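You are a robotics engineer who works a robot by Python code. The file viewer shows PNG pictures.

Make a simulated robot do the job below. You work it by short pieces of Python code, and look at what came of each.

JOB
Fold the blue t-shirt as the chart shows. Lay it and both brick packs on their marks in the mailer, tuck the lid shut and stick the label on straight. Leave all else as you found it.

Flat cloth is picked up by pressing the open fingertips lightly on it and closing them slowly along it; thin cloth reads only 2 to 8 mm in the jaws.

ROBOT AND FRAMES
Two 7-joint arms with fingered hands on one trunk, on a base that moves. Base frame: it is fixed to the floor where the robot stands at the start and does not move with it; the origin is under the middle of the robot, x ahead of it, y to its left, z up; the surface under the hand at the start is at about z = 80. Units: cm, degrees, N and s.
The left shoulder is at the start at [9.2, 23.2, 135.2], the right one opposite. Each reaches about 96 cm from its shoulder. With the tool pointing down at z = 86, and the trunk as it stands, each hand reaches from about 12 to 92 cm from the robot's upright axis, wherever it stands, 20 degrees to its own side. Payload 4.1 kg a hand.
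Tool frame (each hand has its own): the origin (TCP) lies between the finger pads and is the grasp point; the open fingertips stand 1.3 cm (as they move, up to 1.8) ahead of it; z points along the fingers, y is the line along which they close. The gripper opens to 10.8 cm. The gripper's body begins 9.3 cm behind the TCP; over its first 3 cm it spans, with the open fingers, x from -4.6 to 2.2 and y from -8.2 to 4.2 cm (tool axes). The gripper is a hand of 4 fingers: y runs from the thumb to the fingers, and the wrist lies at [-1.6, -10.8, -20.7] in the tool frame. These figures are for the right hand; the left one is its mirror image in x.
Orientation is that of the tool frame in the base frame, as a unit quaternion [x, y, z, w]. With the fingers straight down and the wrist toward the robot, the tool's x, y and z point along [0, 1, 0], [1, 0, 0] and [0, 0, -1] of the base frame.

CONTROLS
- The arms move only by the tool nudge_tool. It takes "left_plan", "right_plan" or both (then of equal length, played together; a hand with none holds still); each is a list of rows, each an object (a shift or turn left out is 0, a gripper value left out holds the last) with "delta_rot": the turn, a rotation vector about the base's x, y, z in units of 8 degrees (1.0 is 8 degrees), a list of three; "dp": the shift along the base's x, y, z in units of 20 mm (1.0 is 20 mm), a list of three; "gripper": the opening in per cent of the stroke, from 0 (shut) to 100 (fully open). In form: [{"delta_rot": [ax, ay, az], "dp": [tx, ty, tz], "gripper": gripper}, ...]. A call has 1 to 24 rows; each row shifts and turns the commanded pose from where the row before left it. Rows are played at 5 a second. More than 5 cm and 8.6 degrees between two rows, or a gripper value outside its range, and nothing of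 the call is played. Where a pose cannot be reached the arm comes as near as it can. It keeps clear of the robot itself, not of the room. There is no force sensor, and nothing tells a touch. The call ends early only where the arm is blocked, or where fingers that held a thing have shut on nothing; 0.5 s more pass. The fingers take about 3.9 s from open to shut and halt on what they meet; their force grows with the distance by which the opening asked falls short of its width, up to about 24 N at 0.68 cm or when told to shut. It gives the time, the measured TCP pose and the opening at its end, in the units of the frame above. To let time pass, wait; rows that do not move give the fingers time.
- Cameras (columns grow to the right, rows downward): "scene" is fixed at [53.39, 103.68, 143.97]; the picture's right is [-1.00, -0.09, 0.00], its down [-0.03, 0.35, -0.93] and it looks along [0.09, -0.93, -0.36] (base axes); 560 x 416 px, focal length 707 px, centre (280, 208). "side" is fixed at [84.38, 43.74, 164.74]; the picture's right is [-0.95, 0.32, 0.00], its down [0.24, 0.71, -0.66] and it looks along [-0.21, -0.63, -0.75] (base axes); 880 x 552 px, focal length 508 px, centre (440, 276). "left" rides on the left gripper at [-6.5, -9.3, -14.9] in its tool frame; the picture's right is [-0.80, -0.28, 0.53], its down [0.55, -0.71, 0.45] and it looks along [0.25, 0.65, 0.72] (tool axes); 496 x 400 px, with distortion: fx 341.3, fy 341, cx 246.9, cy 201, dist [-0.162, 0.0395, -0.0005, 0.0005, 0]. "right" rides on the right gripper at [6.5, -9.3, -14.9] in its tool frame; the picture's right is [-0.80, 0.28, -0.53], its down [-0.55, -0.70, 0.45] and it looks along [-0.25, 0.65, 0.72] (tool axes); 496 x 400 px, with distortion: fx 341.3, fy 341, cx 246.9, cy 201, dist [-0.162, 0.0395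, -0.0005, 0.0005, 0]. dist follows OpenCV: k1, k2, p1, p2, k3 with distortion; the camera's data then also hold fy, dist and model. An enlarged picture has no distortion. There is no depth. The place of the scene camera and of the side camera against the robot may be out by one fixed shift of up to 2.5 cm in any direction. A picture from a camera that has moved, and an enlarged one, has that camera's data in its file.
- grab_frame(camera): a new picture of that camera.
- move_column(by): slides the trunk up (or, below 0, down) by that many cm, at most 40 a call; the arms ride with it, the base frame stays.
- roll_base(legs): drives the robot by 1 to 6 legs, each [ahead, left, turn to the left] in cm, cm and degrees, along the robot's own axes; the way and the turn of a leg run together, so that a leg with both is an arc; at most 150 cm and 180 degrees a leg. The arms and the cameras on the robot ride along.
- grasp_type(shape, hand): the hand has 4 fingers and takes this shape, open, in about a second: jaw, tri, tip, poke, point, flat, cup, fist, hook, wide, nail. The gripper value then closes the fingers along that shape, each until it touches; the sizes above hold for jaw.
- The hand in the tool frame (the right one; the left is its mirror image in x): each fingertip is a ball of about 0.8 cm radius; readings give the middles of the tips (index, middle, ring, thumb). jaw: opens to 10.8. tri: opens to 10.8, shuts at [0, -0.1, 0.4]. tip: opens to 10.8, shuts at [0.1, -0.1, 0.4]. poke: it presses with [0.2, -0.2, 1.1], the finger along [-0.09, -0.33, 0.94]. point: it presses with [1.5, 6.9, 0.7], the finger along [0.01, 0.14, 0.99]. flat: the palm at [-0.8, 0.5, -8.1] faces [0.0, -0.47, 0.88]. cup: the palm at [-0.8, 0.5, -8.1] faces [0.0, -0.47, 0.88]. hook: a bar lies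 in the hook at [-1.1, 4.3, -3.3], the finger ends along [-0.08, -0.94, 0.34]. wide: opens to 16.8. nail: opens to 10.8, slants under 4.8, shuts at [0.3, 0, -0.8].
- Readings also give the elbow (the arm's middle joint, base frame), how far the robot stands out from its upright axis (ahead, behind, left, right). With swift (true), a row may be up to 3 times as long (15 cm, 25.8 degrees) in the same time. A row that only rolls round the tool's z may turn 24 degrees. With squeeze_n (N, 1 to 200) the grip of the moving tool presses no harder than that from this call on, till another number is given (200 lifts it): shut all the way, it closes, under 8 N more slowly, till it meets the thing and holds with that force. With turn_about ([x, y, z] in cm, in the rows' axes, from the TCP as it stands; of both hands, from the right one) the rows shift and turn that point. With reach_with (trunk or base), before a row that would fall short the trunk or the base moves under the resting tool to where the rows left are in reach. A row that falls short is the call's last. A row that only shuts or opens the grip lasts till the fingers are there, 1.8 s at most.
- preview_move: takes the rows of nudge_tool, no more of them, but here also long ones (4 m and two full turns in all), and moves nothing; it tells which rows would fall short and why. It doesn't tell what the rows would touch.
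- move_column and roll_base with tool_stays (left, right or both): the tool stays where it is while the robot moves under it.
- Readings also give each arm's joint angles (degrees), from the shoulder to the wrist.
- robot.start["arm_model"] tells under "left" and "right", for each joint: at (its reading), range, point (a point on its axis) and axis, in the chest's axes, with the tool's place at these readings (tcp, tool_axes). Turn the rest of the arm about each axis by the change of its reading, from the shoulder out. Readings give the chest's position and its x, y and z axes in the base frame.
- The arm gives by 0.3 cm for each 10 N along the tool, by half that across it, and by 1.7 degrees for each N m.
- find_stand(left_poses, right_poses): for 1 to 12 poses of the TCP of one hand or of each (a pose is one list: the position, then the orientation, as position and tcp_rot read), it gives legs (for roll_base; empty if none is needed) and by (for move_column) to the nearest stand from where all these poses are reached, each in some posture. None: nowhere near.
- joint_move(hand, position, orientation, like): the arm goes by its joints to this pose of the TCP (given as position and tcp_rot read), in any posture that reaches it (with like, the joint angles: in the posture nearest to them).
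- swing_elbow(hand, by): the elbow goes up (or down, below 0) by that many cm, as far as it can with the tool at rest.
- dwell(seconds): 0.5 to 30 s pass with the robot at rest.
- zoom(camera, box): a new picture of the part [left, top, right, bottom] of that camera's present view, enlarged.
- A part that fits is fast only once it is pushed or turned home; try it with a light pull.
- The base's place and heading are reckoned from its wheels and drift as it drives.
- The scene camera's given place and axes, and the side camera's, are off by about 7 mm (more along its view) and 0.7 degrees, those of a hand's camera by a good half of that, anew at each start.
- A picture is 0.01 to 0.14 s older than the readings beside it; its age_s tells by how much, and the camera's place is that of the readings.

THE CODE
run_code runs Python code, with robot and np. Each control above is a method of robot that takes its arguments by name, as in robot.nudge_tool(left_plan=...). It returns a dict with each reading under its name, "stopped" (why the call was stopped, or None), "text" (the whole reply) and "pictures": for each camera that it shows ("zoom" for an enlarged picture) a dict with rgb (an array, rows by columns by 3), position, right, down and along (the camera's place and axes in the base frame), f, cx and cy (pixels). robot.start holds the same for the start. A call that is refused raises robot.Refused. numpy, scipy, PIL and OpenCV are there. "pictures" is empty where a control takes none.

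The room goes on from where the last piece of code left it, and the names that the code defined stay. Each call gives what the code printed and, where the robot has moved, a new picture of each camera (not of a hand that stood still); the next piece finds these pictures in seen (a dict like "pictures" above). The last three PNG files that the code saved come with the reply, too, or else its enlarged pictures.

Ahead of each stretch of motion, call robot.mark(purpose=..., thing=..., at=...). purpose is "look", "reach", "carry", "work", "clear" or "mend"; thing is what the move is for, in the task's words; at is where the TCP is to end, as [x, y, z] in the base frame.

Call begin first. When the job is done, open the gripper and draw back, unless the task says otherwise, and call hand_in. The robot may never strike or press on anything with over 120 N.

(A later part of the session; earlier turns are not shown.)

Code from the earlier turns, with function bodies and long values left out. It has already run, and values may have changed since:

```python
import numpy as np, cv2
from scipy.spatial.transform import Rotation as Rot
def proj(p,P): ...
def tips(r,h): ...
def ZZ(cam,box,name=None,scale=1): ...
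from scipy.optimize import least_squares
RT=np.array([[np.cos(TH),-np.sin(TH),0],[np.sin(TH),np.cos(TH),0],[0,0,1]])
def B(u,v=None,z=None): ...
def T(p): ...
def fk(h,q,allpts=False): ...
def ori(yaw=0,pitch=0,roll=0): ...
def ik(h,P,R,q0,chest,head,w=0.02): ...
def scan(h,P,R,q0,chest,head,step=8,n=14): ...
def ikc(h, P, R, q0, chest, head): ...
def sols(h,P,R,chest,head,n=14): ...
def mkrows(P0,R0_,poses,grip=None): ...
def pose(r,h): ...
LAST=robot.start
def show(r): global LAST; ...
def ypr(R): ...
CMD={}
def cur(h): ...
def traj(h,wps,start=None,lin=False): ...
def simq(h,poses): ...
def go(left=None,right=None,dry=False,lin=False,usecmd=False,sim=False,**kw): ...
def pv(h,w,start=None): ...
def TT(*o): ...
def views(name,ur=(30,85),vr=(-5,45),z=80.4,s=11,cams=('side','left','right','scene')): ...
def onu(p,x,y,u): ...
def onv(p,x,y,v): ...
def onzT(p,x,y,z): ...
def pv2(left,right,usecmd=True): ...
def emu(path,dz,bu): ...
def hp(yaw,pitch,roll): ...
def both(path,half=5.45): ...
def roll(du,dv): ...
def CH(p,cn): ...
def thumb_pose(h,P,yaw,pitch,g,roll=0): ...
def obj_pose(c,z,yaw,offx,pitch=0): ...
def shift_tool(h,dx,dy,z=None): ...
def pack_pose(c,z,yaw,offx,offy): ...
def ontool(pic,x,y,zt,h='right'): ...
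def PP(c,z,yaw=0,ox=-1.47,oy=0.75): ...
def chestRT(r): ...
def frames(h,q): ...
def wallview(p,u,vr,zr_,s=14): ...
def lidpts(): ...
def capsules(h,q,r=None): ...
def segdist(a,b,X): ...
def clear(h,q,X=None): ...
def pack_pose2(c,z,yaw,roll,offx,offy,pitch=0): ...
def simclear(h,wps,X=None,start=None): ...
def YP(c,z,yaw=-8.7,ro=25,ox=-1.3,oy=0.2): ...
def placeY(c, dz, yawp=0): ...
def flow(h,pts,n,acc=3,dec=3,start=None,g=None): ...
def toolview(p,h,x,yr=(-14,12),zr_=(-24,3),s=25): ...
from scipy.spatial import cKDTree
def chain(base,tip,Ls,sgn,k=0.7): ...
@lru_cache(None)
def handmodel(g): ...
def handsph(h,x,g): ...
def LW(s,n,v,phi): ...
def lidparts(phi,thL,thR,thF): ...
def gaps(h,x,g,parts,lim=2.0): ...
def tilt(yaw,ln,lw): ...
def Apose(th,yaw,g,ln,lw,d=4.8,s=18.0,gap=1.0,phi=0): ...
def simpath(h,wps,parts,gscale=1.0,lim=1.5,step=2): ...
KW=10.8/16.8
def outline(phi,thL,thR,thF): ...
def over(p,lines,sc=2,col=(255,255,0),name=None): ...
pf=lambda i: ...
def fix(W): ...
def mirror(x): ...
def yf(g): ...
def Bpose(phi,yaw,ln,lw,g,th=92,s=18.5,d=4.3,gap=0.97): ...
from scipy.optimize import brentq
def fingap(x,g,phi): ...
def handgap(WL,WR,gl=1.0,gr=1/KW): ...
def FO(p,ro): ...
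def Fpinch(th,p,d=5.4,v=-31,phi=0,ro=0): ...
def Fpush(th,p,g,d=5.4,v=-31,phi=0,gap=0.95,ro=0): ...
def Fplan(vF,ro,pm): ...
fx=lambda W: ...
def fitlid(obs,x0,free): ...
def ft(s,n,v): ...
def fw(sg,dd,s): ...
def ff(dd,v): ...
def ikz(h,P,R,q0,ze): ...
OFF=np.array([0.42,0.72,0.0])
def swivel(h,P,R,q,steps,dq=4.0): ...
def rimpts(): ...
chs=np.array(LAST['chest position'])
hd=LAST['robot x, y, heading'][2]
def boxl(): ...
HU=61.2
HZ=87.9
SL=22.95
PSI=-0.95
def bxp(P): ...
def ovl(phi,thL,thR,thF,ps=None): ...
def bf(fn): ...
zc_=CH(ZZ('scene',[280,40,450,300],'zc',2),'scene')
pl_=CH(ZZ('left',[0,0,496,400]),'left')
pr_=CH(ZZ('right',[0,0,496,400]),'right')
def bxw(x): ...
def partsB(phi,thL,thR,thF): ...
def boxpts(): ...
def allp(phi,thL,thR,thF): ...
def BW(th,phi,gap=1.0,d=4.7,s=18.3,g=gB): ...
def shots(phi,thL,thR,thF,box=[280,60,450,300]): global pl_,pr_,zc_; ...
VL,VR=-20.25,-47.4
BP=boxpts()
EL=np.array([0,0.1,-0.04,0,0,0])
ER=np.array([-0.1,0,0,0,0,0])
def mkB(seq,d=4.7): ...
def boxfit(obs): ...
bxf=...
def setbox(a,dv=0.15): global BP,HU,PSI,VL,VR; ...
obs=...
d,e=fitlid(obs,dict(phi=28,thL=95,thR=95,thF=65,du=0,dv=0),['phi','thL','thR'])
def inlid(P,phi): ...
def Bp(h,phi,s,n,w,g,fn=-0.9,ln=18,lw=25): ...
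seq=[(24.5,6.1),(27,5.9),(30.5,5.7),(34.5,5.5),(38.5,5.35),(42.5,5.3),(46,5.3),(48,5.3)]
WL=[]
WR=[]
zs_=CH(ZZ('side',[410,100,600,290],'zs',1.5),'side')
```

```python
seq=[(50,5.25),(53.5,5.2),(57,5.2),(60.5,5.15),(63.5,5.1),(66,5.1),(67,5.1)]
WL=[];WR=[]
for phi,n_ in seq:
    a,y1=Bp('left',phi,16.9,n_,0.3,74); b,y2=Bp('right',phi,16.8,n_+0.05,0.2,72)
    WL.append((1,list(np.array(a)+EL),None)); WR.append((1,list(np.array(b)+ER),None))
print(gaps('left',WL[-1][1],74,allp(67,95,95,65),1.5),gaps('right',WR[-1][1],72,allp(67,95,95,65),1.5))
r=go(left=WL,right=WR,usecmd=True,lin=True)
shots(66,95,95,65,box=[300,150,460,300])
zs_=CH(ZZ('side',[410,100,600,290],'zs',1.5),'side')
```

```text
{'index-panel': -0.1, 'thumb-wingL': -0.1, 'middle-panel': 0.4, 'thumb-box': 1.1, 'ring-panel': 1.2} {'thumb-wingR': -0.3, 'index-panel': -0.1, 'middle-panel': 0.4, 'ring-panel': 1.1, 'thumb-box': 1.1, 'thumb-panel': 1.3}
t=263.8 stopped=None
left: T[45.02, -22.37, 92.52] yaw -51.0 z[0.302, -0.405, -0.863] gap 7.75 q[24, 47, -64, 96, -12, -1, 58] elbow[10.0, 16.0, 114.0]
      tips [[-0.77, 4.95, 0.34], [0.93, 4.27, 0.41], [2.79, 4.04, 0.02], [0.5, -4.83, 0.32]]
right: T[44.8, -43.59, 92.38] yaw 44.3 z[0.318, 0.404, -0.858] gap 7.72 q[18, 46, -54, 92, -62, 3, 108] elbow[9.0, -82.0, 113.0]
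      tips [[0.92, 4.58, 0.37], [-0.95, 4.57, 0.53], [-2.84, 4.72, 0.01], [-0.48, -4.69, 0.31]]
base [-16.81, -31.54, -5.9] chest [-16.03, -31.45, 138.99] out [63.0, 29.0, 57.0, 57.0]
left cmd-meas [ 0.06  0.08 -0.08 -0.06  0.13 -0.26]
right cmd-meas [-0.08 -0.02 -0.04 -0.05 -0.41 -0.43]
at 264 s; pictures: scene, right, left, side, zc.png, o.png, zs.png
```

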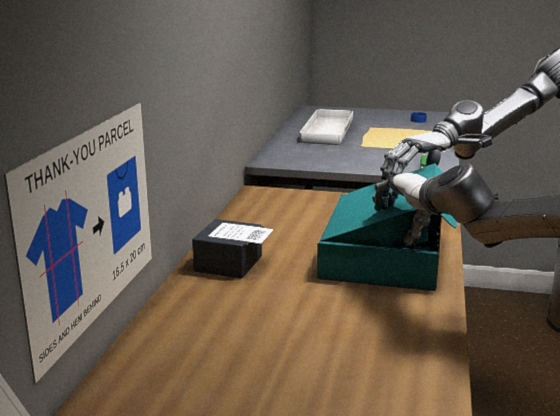

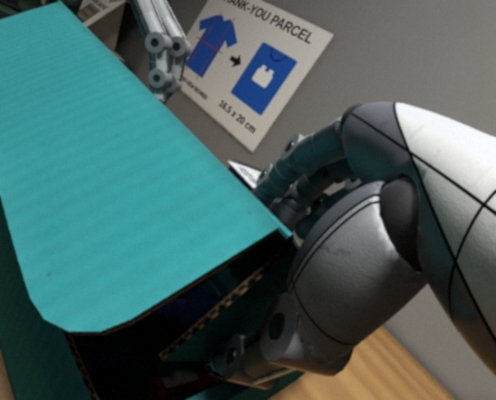

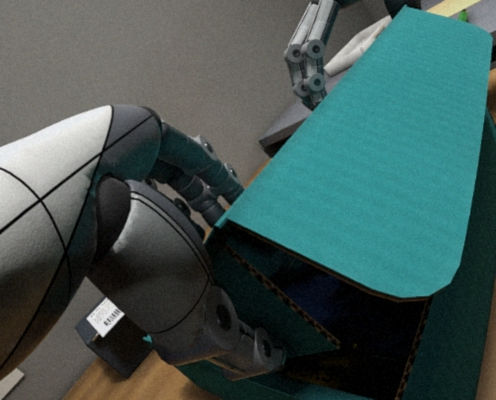

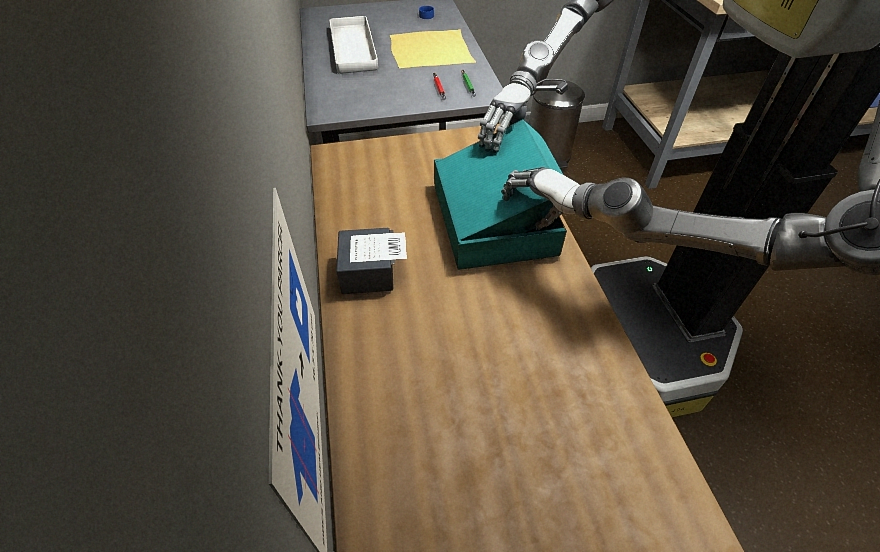

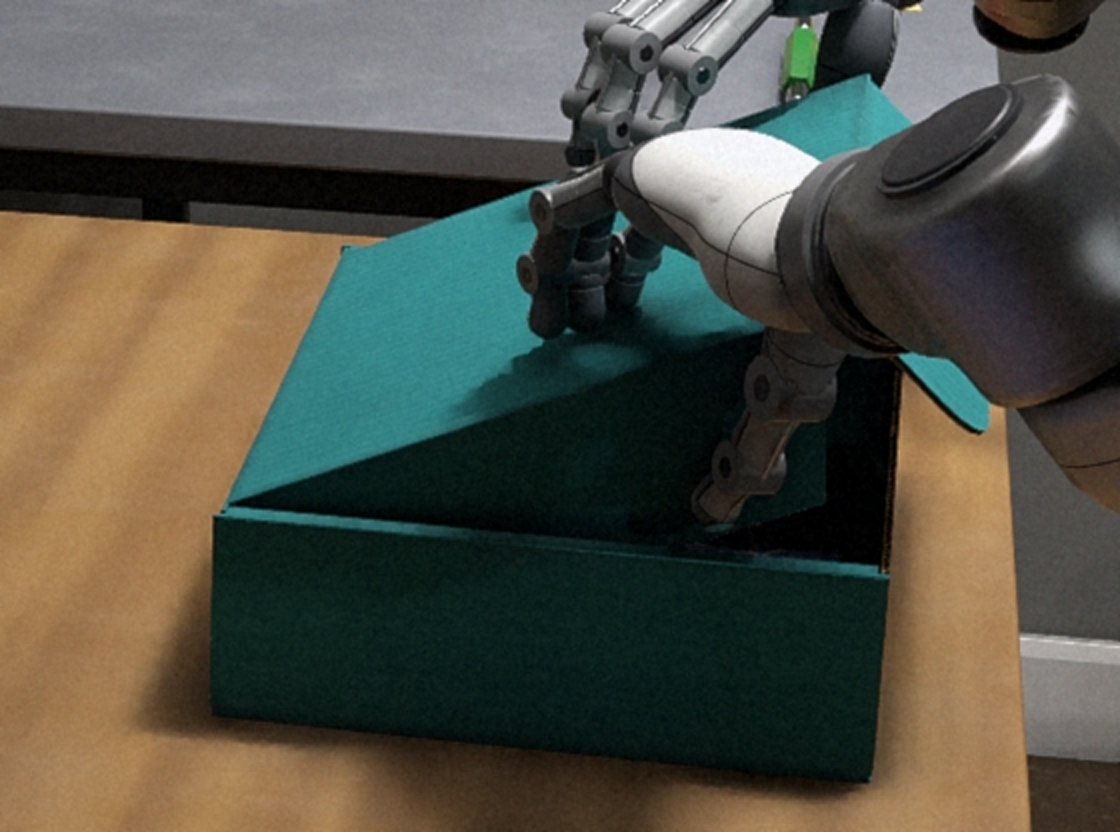

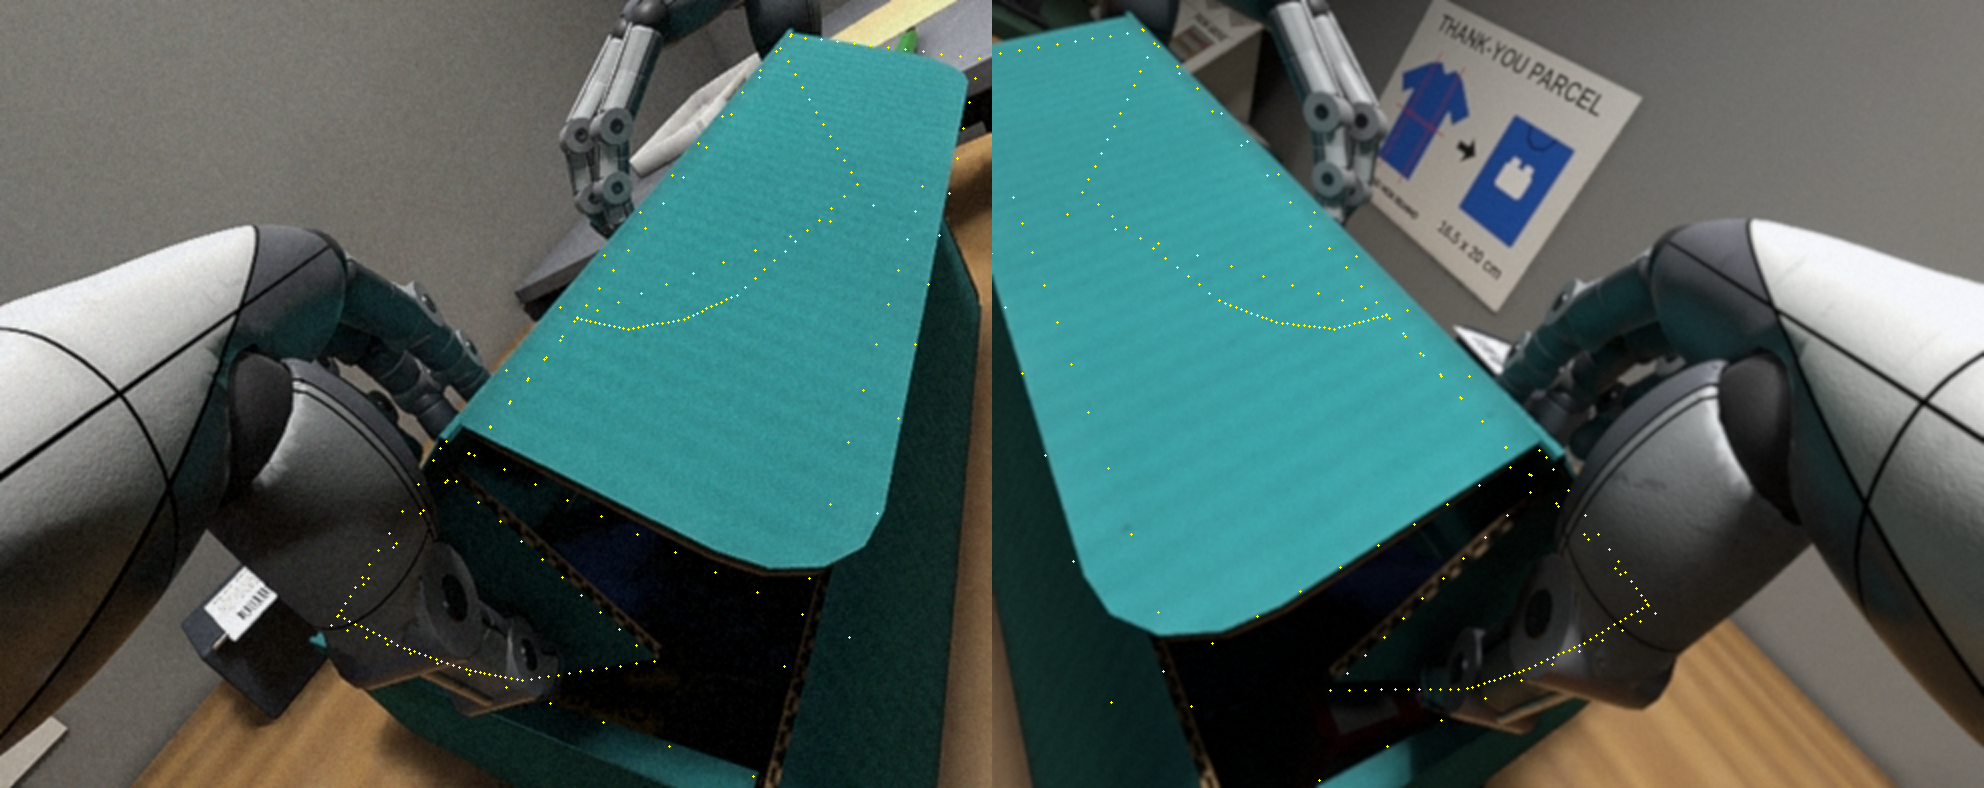

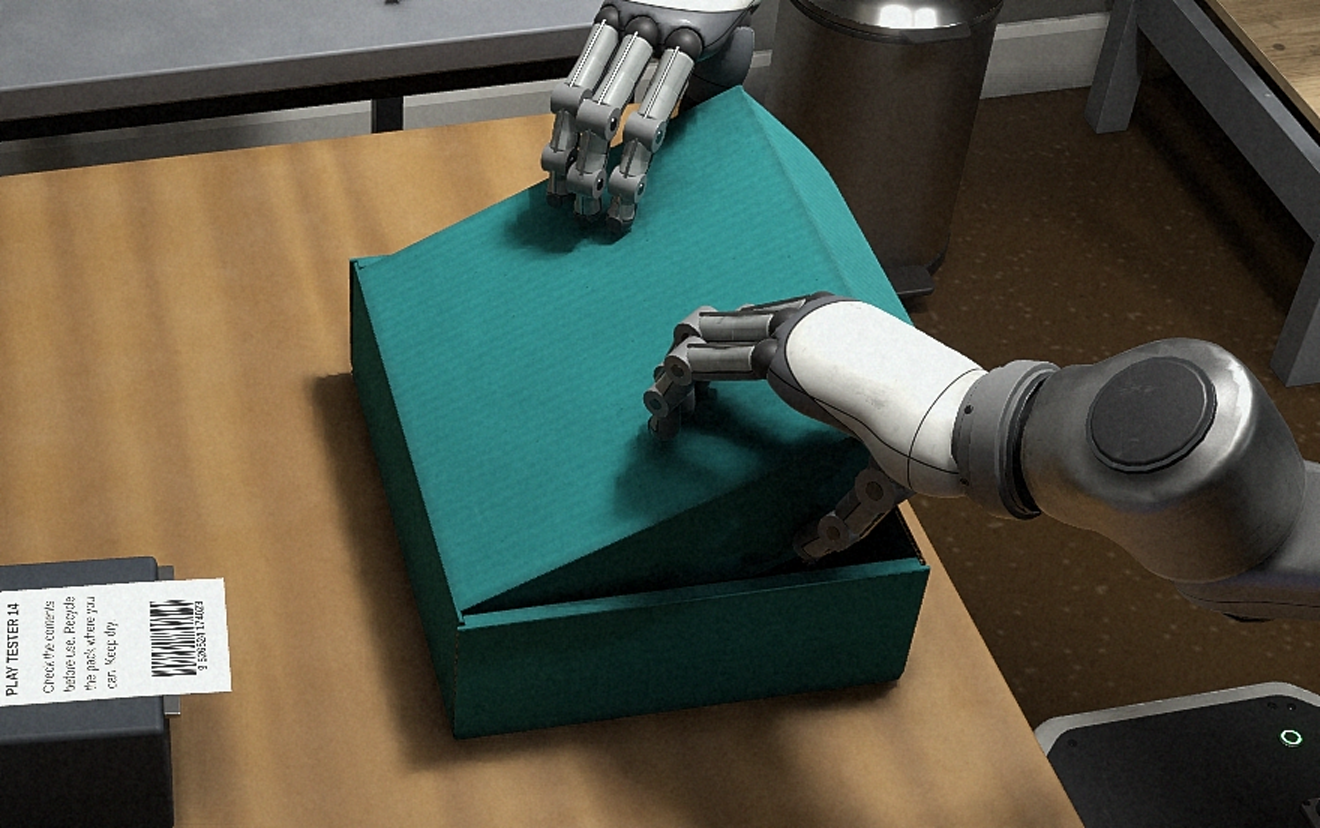

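```python
bxf=boxfit([(zs_,458/1.5,629/1.5,'LBt'),(zs_,454/1.5,738/1.5,'LBb'),(zs_,930/1.5,568/1.5,'LFt'),(zs_,900/1.5,680/1.5,'LFb'),(zs_,349/1.5,261/1.5,'RBt'),(zc_,213/2,517/2,'LBt'),(zc_,211/2,715/2,'LBb'),(zc_,890/2,578/2,'LFt'),(zc_,871/2,782/2,'LFb')]); print(bxf)
setbox(bxf[0])
print('R crease corner',TT((zs_,741/1.5,86/1.5),(zc_,867/2,75/2)),TT((zs_,741/1.5,86/1.5),(pl_,790/2,30/2)))
print('model',[bxp(LW(SL,-0.15,VR,p)).round(2) for p in(63,65)])
print('L crease corner',TT((pl_,440/2,433/2),(pr_,(1130-992)/2,14/2)),'model',[bxp(LW(SL,-0.15,VL,p)).round(2) for p in(63,65)])
print('hinge', TT((zs_,465/1.5,611/1.5),(zc_,231/2,503/2)))
obs=[(zc_,867/2,75/2,bf(ft(SL+0.1,-0.15,VR))),(zs_,741/1.5,86/1.5,bf(ft(SL+0.1,-0.15,VR))),(pl_,440/2,433/2,bf(ft(SL+0.1,-0.15,VL))),(pr_,(1562-992)/2,455/2,bf(ft(SL+0.1,-0.15,VR))),(zc_,980/2,431/2,bf(ff(7.0,VL-0.9))),(pl_,865/2,547/2,bf(ff(7.0,VL-0.9))),(pr_,(1110-992)/2,613/2,bf(ff(7.0,VR+0.9)))]
d,e=fitlid(obs,dict(phi=64,thL=95,thR=95,thF=65,du=0,dv=0),['phi','thF']); print(d,e)
for h in('left','right'): print(h,'s,n,v',[inlid(T(t)-OFF,d['phi']).round(2).tolist() for t in tips(LAST,h)],VL,VR)
```

```text
(array([ 59.76, -34.11,  -1.2 ]), np.float64(0.12))
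R crease corner (array([ 38.36, -47.12,  97.44]), [0.04, 0.04]) (array([ 38.41, -47.04,  97.45]), [0.08, 0.08])
model [array([ 39.1 , -47.1 ,  98.45]), array([ 38.74, -47.09,  97.74])]
L crease corner (array([ 38.66, -19.88,  97.55]), [0.05, 0.05]) model [array([ 39.67, -19.97,  98.45]), array([ 39.31, -19.96,  97.74])]
hinge (array([ 59.76, -20.05,  88.12]), [0.06, 0.06])
{'phi': 65.78, 'thL': 95.0, 'thR': 95.0, 'thF': 61.36, 'du': 0.0, 'dv': 0.0} [0.14 0.07 0.16 0.03 0.12 0.09 0.16 0.16 0.48 0.24 0.29 0.4  0.02 0.25]
left s,n,v [[14.77, -0.85, -27.3], [13.72, -0.85, -25.8], [12.72, -1.51, -24.3], [16.82, 5.49, -20.03]] -20.39 -47.53
right s,n,v [[14.51, -0.66, -41.05], [13.11, -1.01, -42.25], [12.08, -1.93, -43.65], [16.73, 5.56, -47.7]] -20.39 -47.53
at 264 s; pictures: none, as the robot has not moved
```

```python
PH=65.8
def Cpose(tu,tz,phi,fgap,g=87,vC=-29.8):
    """right hand, yaw 0: thumb centre at (tu,vC,tz) in the box frame; fingertips fgap above the lid"""
    def mk(p): return thumb_pose('right',[tu,vC,tz],0,p,g)
    def nn(p):
        x=mk(p); Q=T(ori(*x[3:]).apply([0,yf(g),0.42]))+np.array(x[:3])-OFF-[HU,0,HZ]; a=np.radians(phi)
        return (Q[0]*np.cos(a)+Q[2]*np.sin(a))-0.95-fgap
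    p=brentq(nn,-40,60); return bxw(mk(p))
def onflap(ab,phi,d=5.0,gap=0.97):
    c=LW(SL,0,0,phi); a=np.radians(ab); return c[0]-d*np.sin(a)+gap*np.cos(a), c[2]+d*np.cos(a)+gap*np.sin(a)
C0=Cpose(*onflap(127,PH,gap=1.8),PH,0.45); print(np.round(C0,1))
# ease thumbs out, index fingers stay
def ease(h,g,w,fn):
    x,yw=Bp(h,PH,16.9,5.15,w,g,fn=fn); return x
eL=ease('left',84,1.9,-0.85); eR=ease('right',84,1.9,-1.2)
for h,e in(('left',eL),('right',eR)):
    P,Rr,N=handsph(h,e,84); print(h,np.round(e,1),'index tip',inlid(P[N=='index'][-1],PH).round(2),gaps(h,e,84,allp(PH,86,86,61),1.5))
def stopL(du=0.0):
    x=thumb_pose('left',[HU+0.2+0.85+du,-25.2,85.6],*tilt(-98,-8,8)[:2],84,tilt(-98,-8,8)[2]); return bxw(x)
SLp=stopL(0.15); print(np.round(SLp,1),gaps('left',SLp,84,allp(PH,86,86,61),1.5))
nrow=24
WR=[(1,list(np.array(CMD['right'])*(1-t)+np.array(eR)*t),(72+12*t)*KW) for t in(0.33,0.67,1)]
WR+=flow('right',[[eR[0]-1.6,eR[1]-0.6,eR[2]+3.6,38,22,0],[40.6,-39,99.3,17,8,0],[C0[0]-0.1,C0[1]-1.0,C0[2]+1.8]+C0[3:],C0],11,acc=1,dec=2,start=eR,g=([0,1,11],[87*KW]*3))
WR+=[(1,C0,87*KW)]*(nrow-len(WR))
WL=[(1,list(np.array(CMD['left'])*(1-t)+np.array(eL)*t),74+10*t) for t in(0.33,0.67,1)]+[(1,eL,84)]*9
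WL+=flow('left',[[eL[0]+2.5,eL[1]+0.8,eL[2]+2.3,-60,26,0],[57,-25,94.5]+[-86,14,-5],[SLp[0]+0.5,SLp[1],90.5]+SLp[3:],SLp],12,acc=1,dec=2,start=eL,g=([0,12],[84,84]))
pp_=allp(PH,86,86,61)
simpath('right',WR[:14],pp_,1/KW,lim=1.5,step=1); simpath('left',WL[11:],pp_,lim=1.5,step=1); print(handgap(WL,WR))
go(left=WL,right=WR,usecmd=True,lin=True,dry=True)
```

```text
[ 39.7 -28.   96.4  -1.2   3.4   0. ]
left [ 44.5 -21.6  93.  -59.4  30.3   3.4] index tip [ 16.03  -0.86 -27.22] {'index-panel': -0.1, 'middle-panel': 0.6, 'thumb-wingL': 0.6}
right [ 44.4 -44.4  93.   53.5  30.4  -1.3] index tip [ 15.46  -1.21 -41.03] {'index-panel': 0.3, 'thumb-wingR': 0.6, 'middle-panel': 0.9}
[  60.2  -29.5   86.8 -100.3    9.1   -6.7] {'index-panel': -0.9, 'middle-box': -0.9, 'middle-panel': -0.7, 'thumb-box': 0.2, 'thumb-panel': 0.4, 'index-box': 0.8, 'ring-panel': 1.0, 'ring-box': 1.0}
   0 [44.6, -43.9, 92.6, 48.6, 30.4, 1.5] 49 [17, 46, -51, 91, -62, 7, 106] 0.0 {'thumb-wingR': -0.6, 'index-panel': -0.1, 'middle-panel': 0.4, 'ring-panel': 1.2, 'thumb-box': 1.2}
   1 [44.5, -44.1, 92.8, 51.1, 30.4, 0.1] 51 [17, 46, -50, 90, -61, 10, 103] 0.0 {'thumb-wingR': 0.0, 'index-panel': 0.1, 'middle-panel': 0.6, 'thumb-box': 1.3}
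   2 [44.4, -44.4, 93.0, 53.5, 30.4, -1.3] 54 [16, 45, -48, 90, -61, 13, 100] 0.0 {'index-panel': 0.3, 'thumb-wingR': 0.6, 'middle-panel': 0.9}
   3 [44.1, -44.7, 93.9, 50.3, 28.8, -0.9] 56 [21, 51, -57, 94, -61, 4, 108] 0.0 {'index-panel': 1.0, 'thumb-wingR': 1.0}
   4 [43.4, -45.0, 95.4, 44.0, 25.5, -0.3] 56 [34, 58, -78, 103, -44, -16, 105] 0.0 {'thumb-wingR': 1.1}
   5 [42.8, -45.0, 96.7, 37.9, 21.9, 0.0] 56 [41, 60, -88, 111, -31, -30, 100] 0.0 {'thumb-wingR': 1.0}
   6 [42.1, -44.3, 97.7, 32.0, 17.8, 0.0] 56 [47, 59, -93, 118, -19, -42, 96] 0.0 {'thumb-flap': 0.5, 'thumb-wingR': 0.7, 'thumb-panel': 1.0}
   7 [41.5, -42.6, 98.6, 26.4, 13.5, 0.0] 56 [51, 56, -95, 122, -9, -54, 94] 0.0 {'thumb-flap': -0.0, 'thumb-panel': 1.1}
   8 [40.9, -40.3, 99.2, 20.4, 9.6, 0.0] 56 [54, 50, -95, 125, -1, -66, 95] 0.0 {'thumb-flap': 1.3}
   9 [40.4, -37.7, 99.3, 13.8, 7.0, 0.0] 56 [55, 44, -94, 125, 5, -76, 98] 0.0 {}
   10 [40.0, -34.5, 99.1, 6.9, 5.2, 0.0] 56 [55, 37, -92, 122, 10, -86, 102] 0.0 {}
   11 [39.6, -30.8, 98.6, 0.3, 3.7, 0.0] 56 [55, 29, -90, 118, 13, -94, 106] 0.0 {}
   12 [39.6, -28.5, 97.6, -1.2, 3.4, 0.0] 56 [55, 24, -90, 114, 14, -95, 107] 0.0 {}
   13 [39.7, -28.0, 96.4, -1.2, 3.4, 0.0] 56 [55, 23, -91, 112, 13, -93, 108] 0.0 {'middle-panel': 0.4, 'index-panel': 0.5, 'ring-panel': 0.8, 'thumb-flap': 0.8}
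   0 [44.5, -21.6, 93.0, -59.4, 30.3, 3.4] 84 [28, 49, -68, 94, -13, 6, 57] 0.0 {'index-panel': -0.1, 'middle-panel': 0.6, 'thumb-wingL': 0.6}
   1 [45.5, -21.2, 94.1, -59.5, 28.5, 1.9] 84 [33, 51, -72, 94, -11, 6, 60] 0.0 {'thumb-wingL': 1.2, 'index-panel': 1.3}
   2 [48.1, -20.9, 95.3, -60.9, 24.5, -0.8] 84 [44, 53, -81, 91, -8, 8, 67] 0.0 {}
   3 [50.6, -21.4, 95.2, -65.3, 21.4, -2.2] 84 [53, 50, -90, 83, -6, 16, 71] 0.0 {}
   4 [52.5, -22.2, 95.1, -70.5, 19.2, -3.1] 84 [59, 46, -95, 74, -6, 24, 73] 0.0 {'thumb-wingL': 1.3, 'thumb-panel': 1.4}
   5 [54.1, -23.1, 94.9, -75.9, 17.4, -3.8] 84 [63, 41, -100, 65, -6, 33, 74] 0.0 {'thumb-wingL': 1.3, 'thumb-panel': 1.4}
   6 [55.6, -24.0, 94.7, -81.2, 15.7, -4.4] 84 [66, 36, -103, 54, -5, 43, 74] 0.0 {}
   7 [57.2, -25.1, 94.5, -86.5, 13.8, -5.1] 84 [67, 28, -108, 39, -4, 54, 73] 0.0 {}
   8 [58.6, -26.6, 93.8, -91.8, 11.9, -5.8] 84 [70, 14, -145, 17, 32, 70, 67] 0.1 {}
   9 [59.9, -28.4, 92.5, -97.2, 10.1, -6.4] 84 [70, 12, -145, 16, 29, 70, 66] 2.0 {}
   10 [60.7, -29.5, 89.9, -100.3, 9.1, -6.7] 84 [69, 10, -145, 16, 27, 67, 64] 3.6 {'index-panel': 0.8, 'thumb-panel': 0.9, 'thumb-box': 1.0, 'middle-panel': 1.3}
   11 [60.4, -29.5, 87.8, -100.3, 9.1, -6.7] 84 [68, 10, -145, 16, 27, 66, 63] 4.0 {'index-panel': -0.7, 'middle-panel': -0.6, 'middle-box': -0.5, 'thumb-box': 0.5, 'thumb-panel': 0.6, 'index-box': 0.7, 'ring-panel': 1.3, 'ring-box': 1.3}
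   12 [60.2, -29.5, 86.8, -100.3, 9.1, -6.7] 84 [67, 10, -145, 16, 27, 65, 62] 4.1 {'index-panel': -0.9, 'middle-box': -0.9, 'middle-panel': -0.7, 'thumb-box': 0.2, 'thumb-panel': 0.4, 'index-box': 0.8, 'ring-panel': 1.0, 'ring-box': 1.0}
[12.2, 12.2, 12.2, 12.5, 13.2, 13.6, 13.3, 12.1, 10.3, 8.3, 5.8, 2.6, 1.1, 2.9, 4.8, 6.0, 7.0, 8.1, 9.2, 10.4, 11.6, 12.4, 12.2, 12.0]
left 24 rows, max step 2.92 cm 5.8 deg
right 24 rows, max step 3.81 cm 7.2 deg
PREVIEW: left hand would fall short: row 21, 22, 23 (row 21: the arm is stretched; short by 2.5 cm and 6.0 degrees; the last pose is in reach with the trunk moved by -20.0 cm; with reach_with the robot looks for a place from which the rows are in reach)
left fingertips at the last pose, as now bent (base frame): [[53.6, -41.3, 87.3], [55.6, -41.3, 87.0], [57.5, -41.5, 87.1], [57.7, -32.5, 85.7]]
right fingertips at the last pose, as now bent (base frame): [[40.6, -32.6, 96.2], [40.3, -34.5, 96.1], [40.1, -36.3, 96.6], [31.2, -32.6, 95.7]]
at 264 s; pictures: scene, side
```

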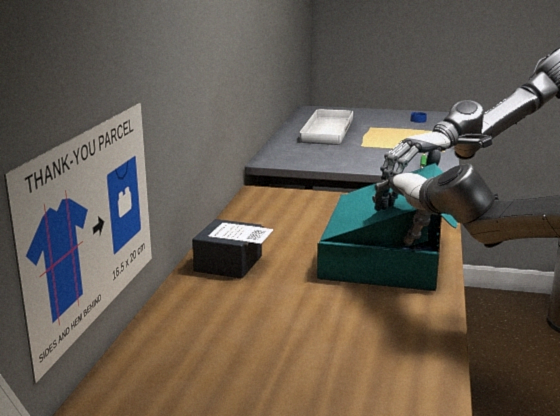

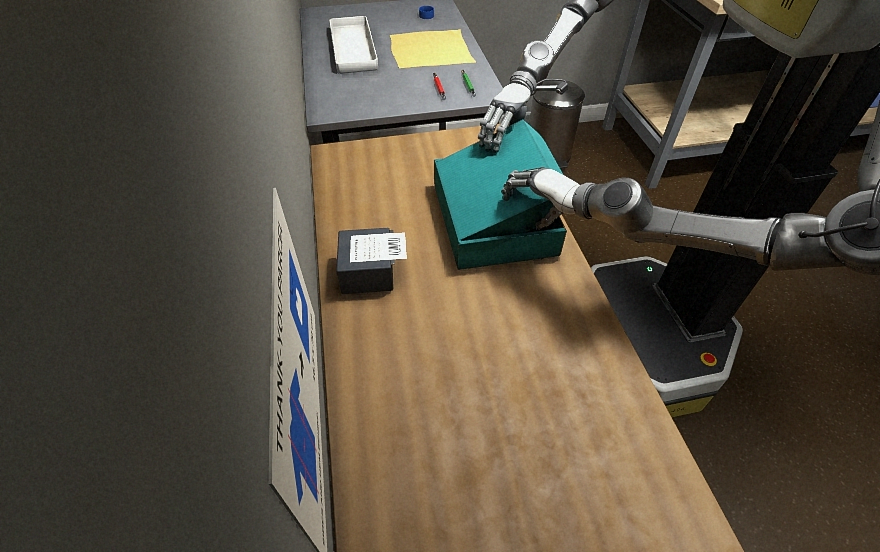

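```python
vC=-28.0
def stopL(yw,ln,lw,gap,vi=-25.6,zi=85.8,g=84):
    o=tilt(yw,ln,lw); M=RT.T@ori(*o).as_matrix()
    def mk(u): return bxw(list(np.array([u,vi,zi])+OFF-M@np.array([-0.9,yf(g),0.42]))+o)
    X=np.vstack([BP,partsB(PH,86,86,61)['panel']]); tr=cKDTree(X)
    def gp(u):
        P,Rr,N=handsph('left',mk(u),g); m=np.isin(N,['index','middle','ring']); return (tr.query(P[m])[0]-Rr[m]-0.17).min()-gap
    return mk(brentq(gp,HU+0.6,HU+5))
for yw,ln,lw in((-55,5,10),(-50,8,8),(-58,0,12)):
    x=stopL(yw,ln,lw,0.1); q,ep,er,pts=ik('left',B(x[:3]),ori(*x[3:]),np.array(LAST['left_joint angles'],float),chs,hd)
    P,Rr,N=handsph('left',x,84)
    print(np.round(x,1),q.round(0),round(ep,1),gaps('left',x,84,allp(PH,86,86,61),1.5),'thumb tip',P[N=='thumb'][-1].round(1),'index',P[N=='index'][-1].round(1))
```

```text
[ 59.2 -20.1  85.2 -55.9  11.   -1.7] [ 41.  26. -48.  64.  79. -38. -39.] 0.0 {'index-box': 0.1, 'index-panel': 0.2} thumb tip [ 56.4 -16.2  83.9] index [ 61.  -25.6  85.8]
[ 58.8 -20.3  85.2 -50.5  11.3   0.9] [ 55.  35. -97.  59.   1.   8.  74.] 0.0 {'index-panel': 0.1, 'index-box': 0.1, 'thumb-box': 1.4} thumb tip [ 55.6 -16.7  83.9] index [ 61.  -25.6  85.8]
[ 59.5 -19.9  85.2 -59.8  10.2  -6.3] [ 43.  20. -34.  53.  80. -52. -52.] 0.0 {'index-box': 0.1, 'index-panel': 0.4} thumb tip [ 56.9 -16.   83.9] index [ 61.  -25.6  85.8]
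at 264 s; pictures: none, as the robot has not moved
```

```python
SLp=stopL(-50,8,8,0.15)
C0=Cpose(*onflap(127,PH,gap=1.8),PH,0.45,vC=vC)
nrow=18
WR=[(1,list(np.array(CMD['right'])*(1-t)+np.array(eR)*t),(72+12*t)*KW) for t in(0.33,0.67,1)]
WR+=flow('right',[[eR[0]-2.0,eR[1]-1.3,eR[2]+3.8,40,22,0],[40.0,-41,100.3,19,8,0],[C0[0]-0.2,C0[1]-2.5,C0[2]+2.3]+C0[3:],C0],15,acc=1,dec=3,start=eR,g=([0,1,15],[87*KW]*3))
WL=[(1,list(np.array(CMD['left'])*(1-t)+np.array(eL)*t),74+10*t) for t in(0.33,0.67,1)]+[(1,eL,84)]*2
WL+=flow('left',[[eL[0]+2.2,eL[1]+1.0,eL[2]+1.8,-58,27,3],[54,-20,93.0,-54,17,2],[SLp[0]+0.6,SLp[1],89.6]+SLp[3:],SLp],13,acc=1,dec=3,start=eL,g=([0,13],[84,84]))
simpath('right',WR[2:],pp_,1/KW,lim=1.5,step=1); simpath('left',WL[4:],pp_,lim=1.5,step=1); print(handgap(WL,WR))
go(left=WL,right=WR,usecmd=True,lin=True,dry=True)
```

```text
0 [44.4, -44.4, 93.0, 53.5, 30.4, -1.3] 54 [16, 46, -48, 90, -60, 13, 99] 0.0 {'index-panel': 0.3, 'thumb-wingR': 0.6, 'middle-panel': 0.9}
   1 [44.0, -44.9, 93.8, 51.1, 29.0, -1.0] 56 [20, 50, -55, 94, -61, 6, 106] 0.0 {'index-panel': 0.9, 'thumb-wingR': 1.2}
   2 [43.3, -45.5, 95.2, 46.4, 26.1, -0.4] 56 [31, 58, -74, 101, -49, -11, 107] 0.0 {}
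   3 [42.6, -45.7, 96.5, 41.7, 23.1, -0.0] 56 [39, 61, -85, 108, -37, -23, 103] 0.0 {}
   4 [42.0, -45.6, 97.5, 37.0, 19.9, 0.0] 56 [45, 62, -92, 114, -27, -33, 99] 0.0 {}
   5 [41.4, -44.9, 98.5, 32.6, 16.5, 0.0] 56 [49, 61, -96, 120, -18, -42, 96] 0.0 {'thumb-flap': 1.2}
   6 [40.8, -43.9, 99.4, 28.1, 13.1, 0.0] 56 [53, 59, -98, 124, -10, -52, 95] 0.0 {'thumb-flap': 1.1}
   7 [40.3, -42.4, 100.1, 23.5, 10.1, 0.0] 56 [56, 55, -98, 127, -3, -60, 96] 0.0 {}
   8 [40.0, -40.8, 100.3, 18.4, 7.8, 0.0] 56 [57, 51, -98, 128, 3, -69, 98] 0.0 {}
   9 [39.8, -38.6, 100.2, 13.0, 6.3, 0.0] 56 [58, 46, -96, 127, 7, -77, 101] 0.0 {}
   10 [39.7, -35.9, 99.9, 7.5, 5.1, 0.0] 56 [58, 40, -95, 125, 11, -85, 104] 0.0 {}
   11 [39.6, -32.9, 99.5, 2.5, 4.1, 0.0] 56 [58, 33, -93, 122, 14, -91, 108] 0.0 {}
   12 [39.5, -29.8, 99.0, -0.8, 3.5, 0.0] 56 [58, 27, -92, 118, 16, -94, 110] 0.0 {}
   13 [39.5, -27.7, 98.1, -1.2, 3.4, 0.0] 56 [59, 24, -92, 114, 16, -95, 110] 0.0 {}
   14 [39.6, -26.7, 96.9, -1.2, 3.4, 0.0] 56 [58, 22, -93, 111, 16, -94, 111] 0.0 {'middle-panel': 1.0, 'index-panel': 1.0, 'ring-panel': 1.3, 'thumb-flap': 1.3}
   15 [39.7, -26.2, 96.4, -1.2, 3.4, 0.0] 56 [58, 21, -93, 110, 16, -93, 111] 0.0 {'middle-panel': 0.4, 'index-panel': 0.5, 'ring-panel': 0.8, 'thumb-flap': 0.8}
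   0 [44.5, -21.6, 93.0, -59.4, 30.3, 3.4] 84 [28, 49, -68, 94, -13, 6, 57] 0.0 {'index-panel': -0.1, 'middle-panel': 0.6, 'thumb-wingL': 0.6}
   1 [45.1, -21.2, 93.7, -59.0, 29.4, 3.3] 84 [30, 50, -69, 94, -13, 5, 58] 0.0 {'index-panel': 0.8, 'thumb-wingL': 1.0, 'middle-panel': 1.5}
   2 [46.6, -20.6, 94.8, -58.1, 27.2, 3.0] 84 [35, 52, -73, 95, -11, 3, 61] 0.0 {}
   3 [48.6, -20.3, 94.6, -57.0, 24.4, 2.7] 84 [40, 52, -78, 93, -9, 2, 64] 0.0 {}
   4 [50.5, -20.1, 94.2, -55.9, 21.6, 2.5] 84 [45, 51, -82, 90, -7, 1, 66] 0.0 {}
   5 [52.4, -20.0, 93.6, -54.9, 19.0, 2.2] 84 [50, 50, -87, 86, -4, 1, 68] 0.0 {}
   6 [54.2, -20.0, 92.9, -53.9, 16.7, 2.0] 84 [53, 48, -91, 82, -2, 1, 70] 0.0 {}
   7 [56.1, -20.1, 92.2, -52.7, 14.7, 1.6] 84 [57, 45, -95, 78, 1, 2, 71] 0.0 {}
   8 [57.9, -20.2, 91.4, -51.6, 12.8, 1.3] 84 [60, 43, -99, 73, 3, 3, 73] 0.0 {}
   9 [59.3, -20.3, 90.1, -50.6, 11.4, 0.9] 84 [61, 39, -102, 67, 6, 5, 74] 0.0 {}
   10 [59.4, -20.3, 88.1, -50.5, 11.3, 0.9] 84 [59, 37, -101, 64, 6, 6, 73] 0.0 {'index-panel': 0.9, 'index-box': 1.0, 'thumb-box': 1.4}
   11 [59.2, -20.3, 86.6, -50.5, 11.3, 0.9] 84 [57, 36, -100, 61, 6, 7, 71] 0.0 {'index-box': 0.5, 'index-panel': 0.6, 'thumb-box': 1.4}
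   12 [59.0, -20.3, 85.7, -50.5, 11.3, 0.9] 84 [56, 35, -99, 60, 6, 8, 70] 0.0 {'index-box': 0.3, 'index-panel': 0.4, 'thumb-box': 1.4}
   13 [58.9, -20.3, 85.2, -50.5, 11.3, 0.9] 84 [56, 35, -98, 59, 6, 8, 70] 0.0 {'index-panel': 0.2, 'index-box': 0.2, 'thumb-box': 1.4}
[12.2, 12.2, 12.2, 12.7, 13.5, 14.3, 15.2, 15.5, 15.9, 16.1, 16.3, 16.1, 15.3, 14.0, 11.3, 9.3, 8.2, 7.7]
left 18 rows, max step 1.98 cm 3.1 deg
right 18 rows, max step 3.08 cm 5.6 deg
PREVIEW: every row is in reach
left fingertips at the last pose, as now bent (base frame): [[57.6, -32.2, 85.8], [58.9, -30.7, 85.7], [60.2, -29.4, 86.1], [53.7, -23.4, 84.0]]
right fingertips at the last pose, as now bent (base frame): [[40.9, -30.8, 96.2], [40.6, -32.7, 96.1], [40.4, -34.5, 96.6], [31.5, -30.8, 95.7]]
at 264 s; pictures: scene, side
```

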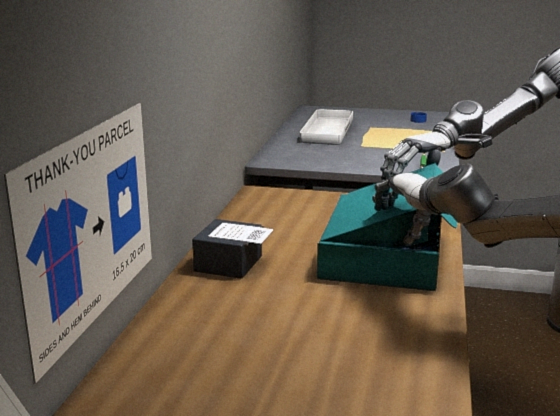

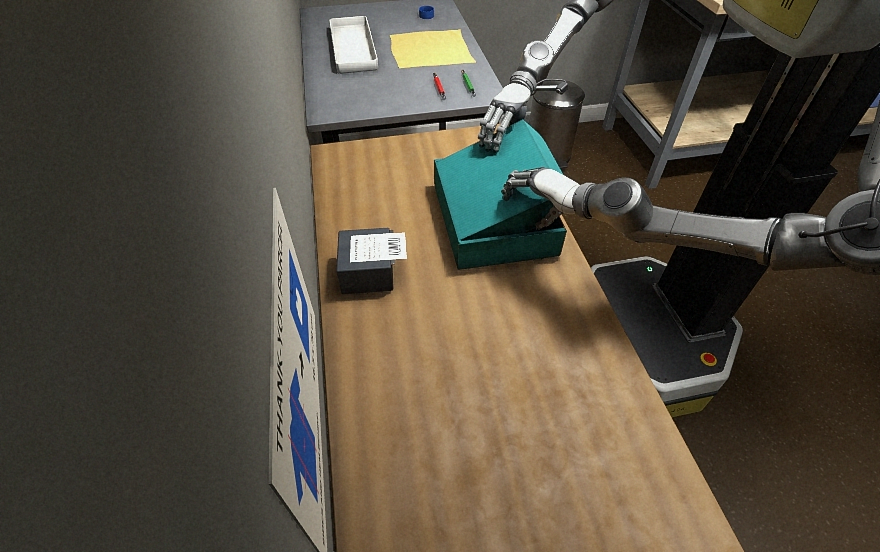

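```python
robot.mark(purpose='reach',thing='front flap of the mailer lid',at=B(C0[:3]).round(1).tolist())
r=go(left=WL,right=WR,usecmd=True,lin=True)
shots(PH,86,86,61,box=[300,150,480,300])
zs_=CH(ZZ('side',[410,100,600,290],'zs',1.5),'side')
```

```text
t=268.8 stopped=None
left: T[59.37, -20.37, 87.3] yaw -51.6 z[0.185, -0.193, -0.964] gap 9.07 q[53, 37, -92, 63, 5, 8, 66] elbow[25.0, 8.0, 122.0]
      tips [[-1.01, 6.28, 0.14], [0.92, 6.39, 0.42], [2.84, 5.27, -0.05], [0.52, -4.75, 0.29]]
right: T[39.85, -26.15, 96.31] yaw -1.4 z[0.072, 0.005, -0.997] gap 9.42 q[66, 21, -101, 111, 20, -90, 119] elbow[32.0, -60.0, 124.0]
      tips [[0.9, 5.45, 0.5], [-1.01, 5.39, 0.5], [-2.81, 5.48, 0.14], [-0.56, -5.37, 0.28]]
base [-16.81, -31.55, -5.9] chest [-16.34, -31.26, 139.0] out [79.0, 29.0, 48.0, 35.0]
left cmd-meas [-0.52  0.09 -2.1   0.69 -4.18 -0.47]
right cmd-meas [-0.14 -0.06  0.05  0.17 -0.7  -0.39]
at 269 s; pictures: scene, right, left, side, zc.png, o.png, zs.png
```

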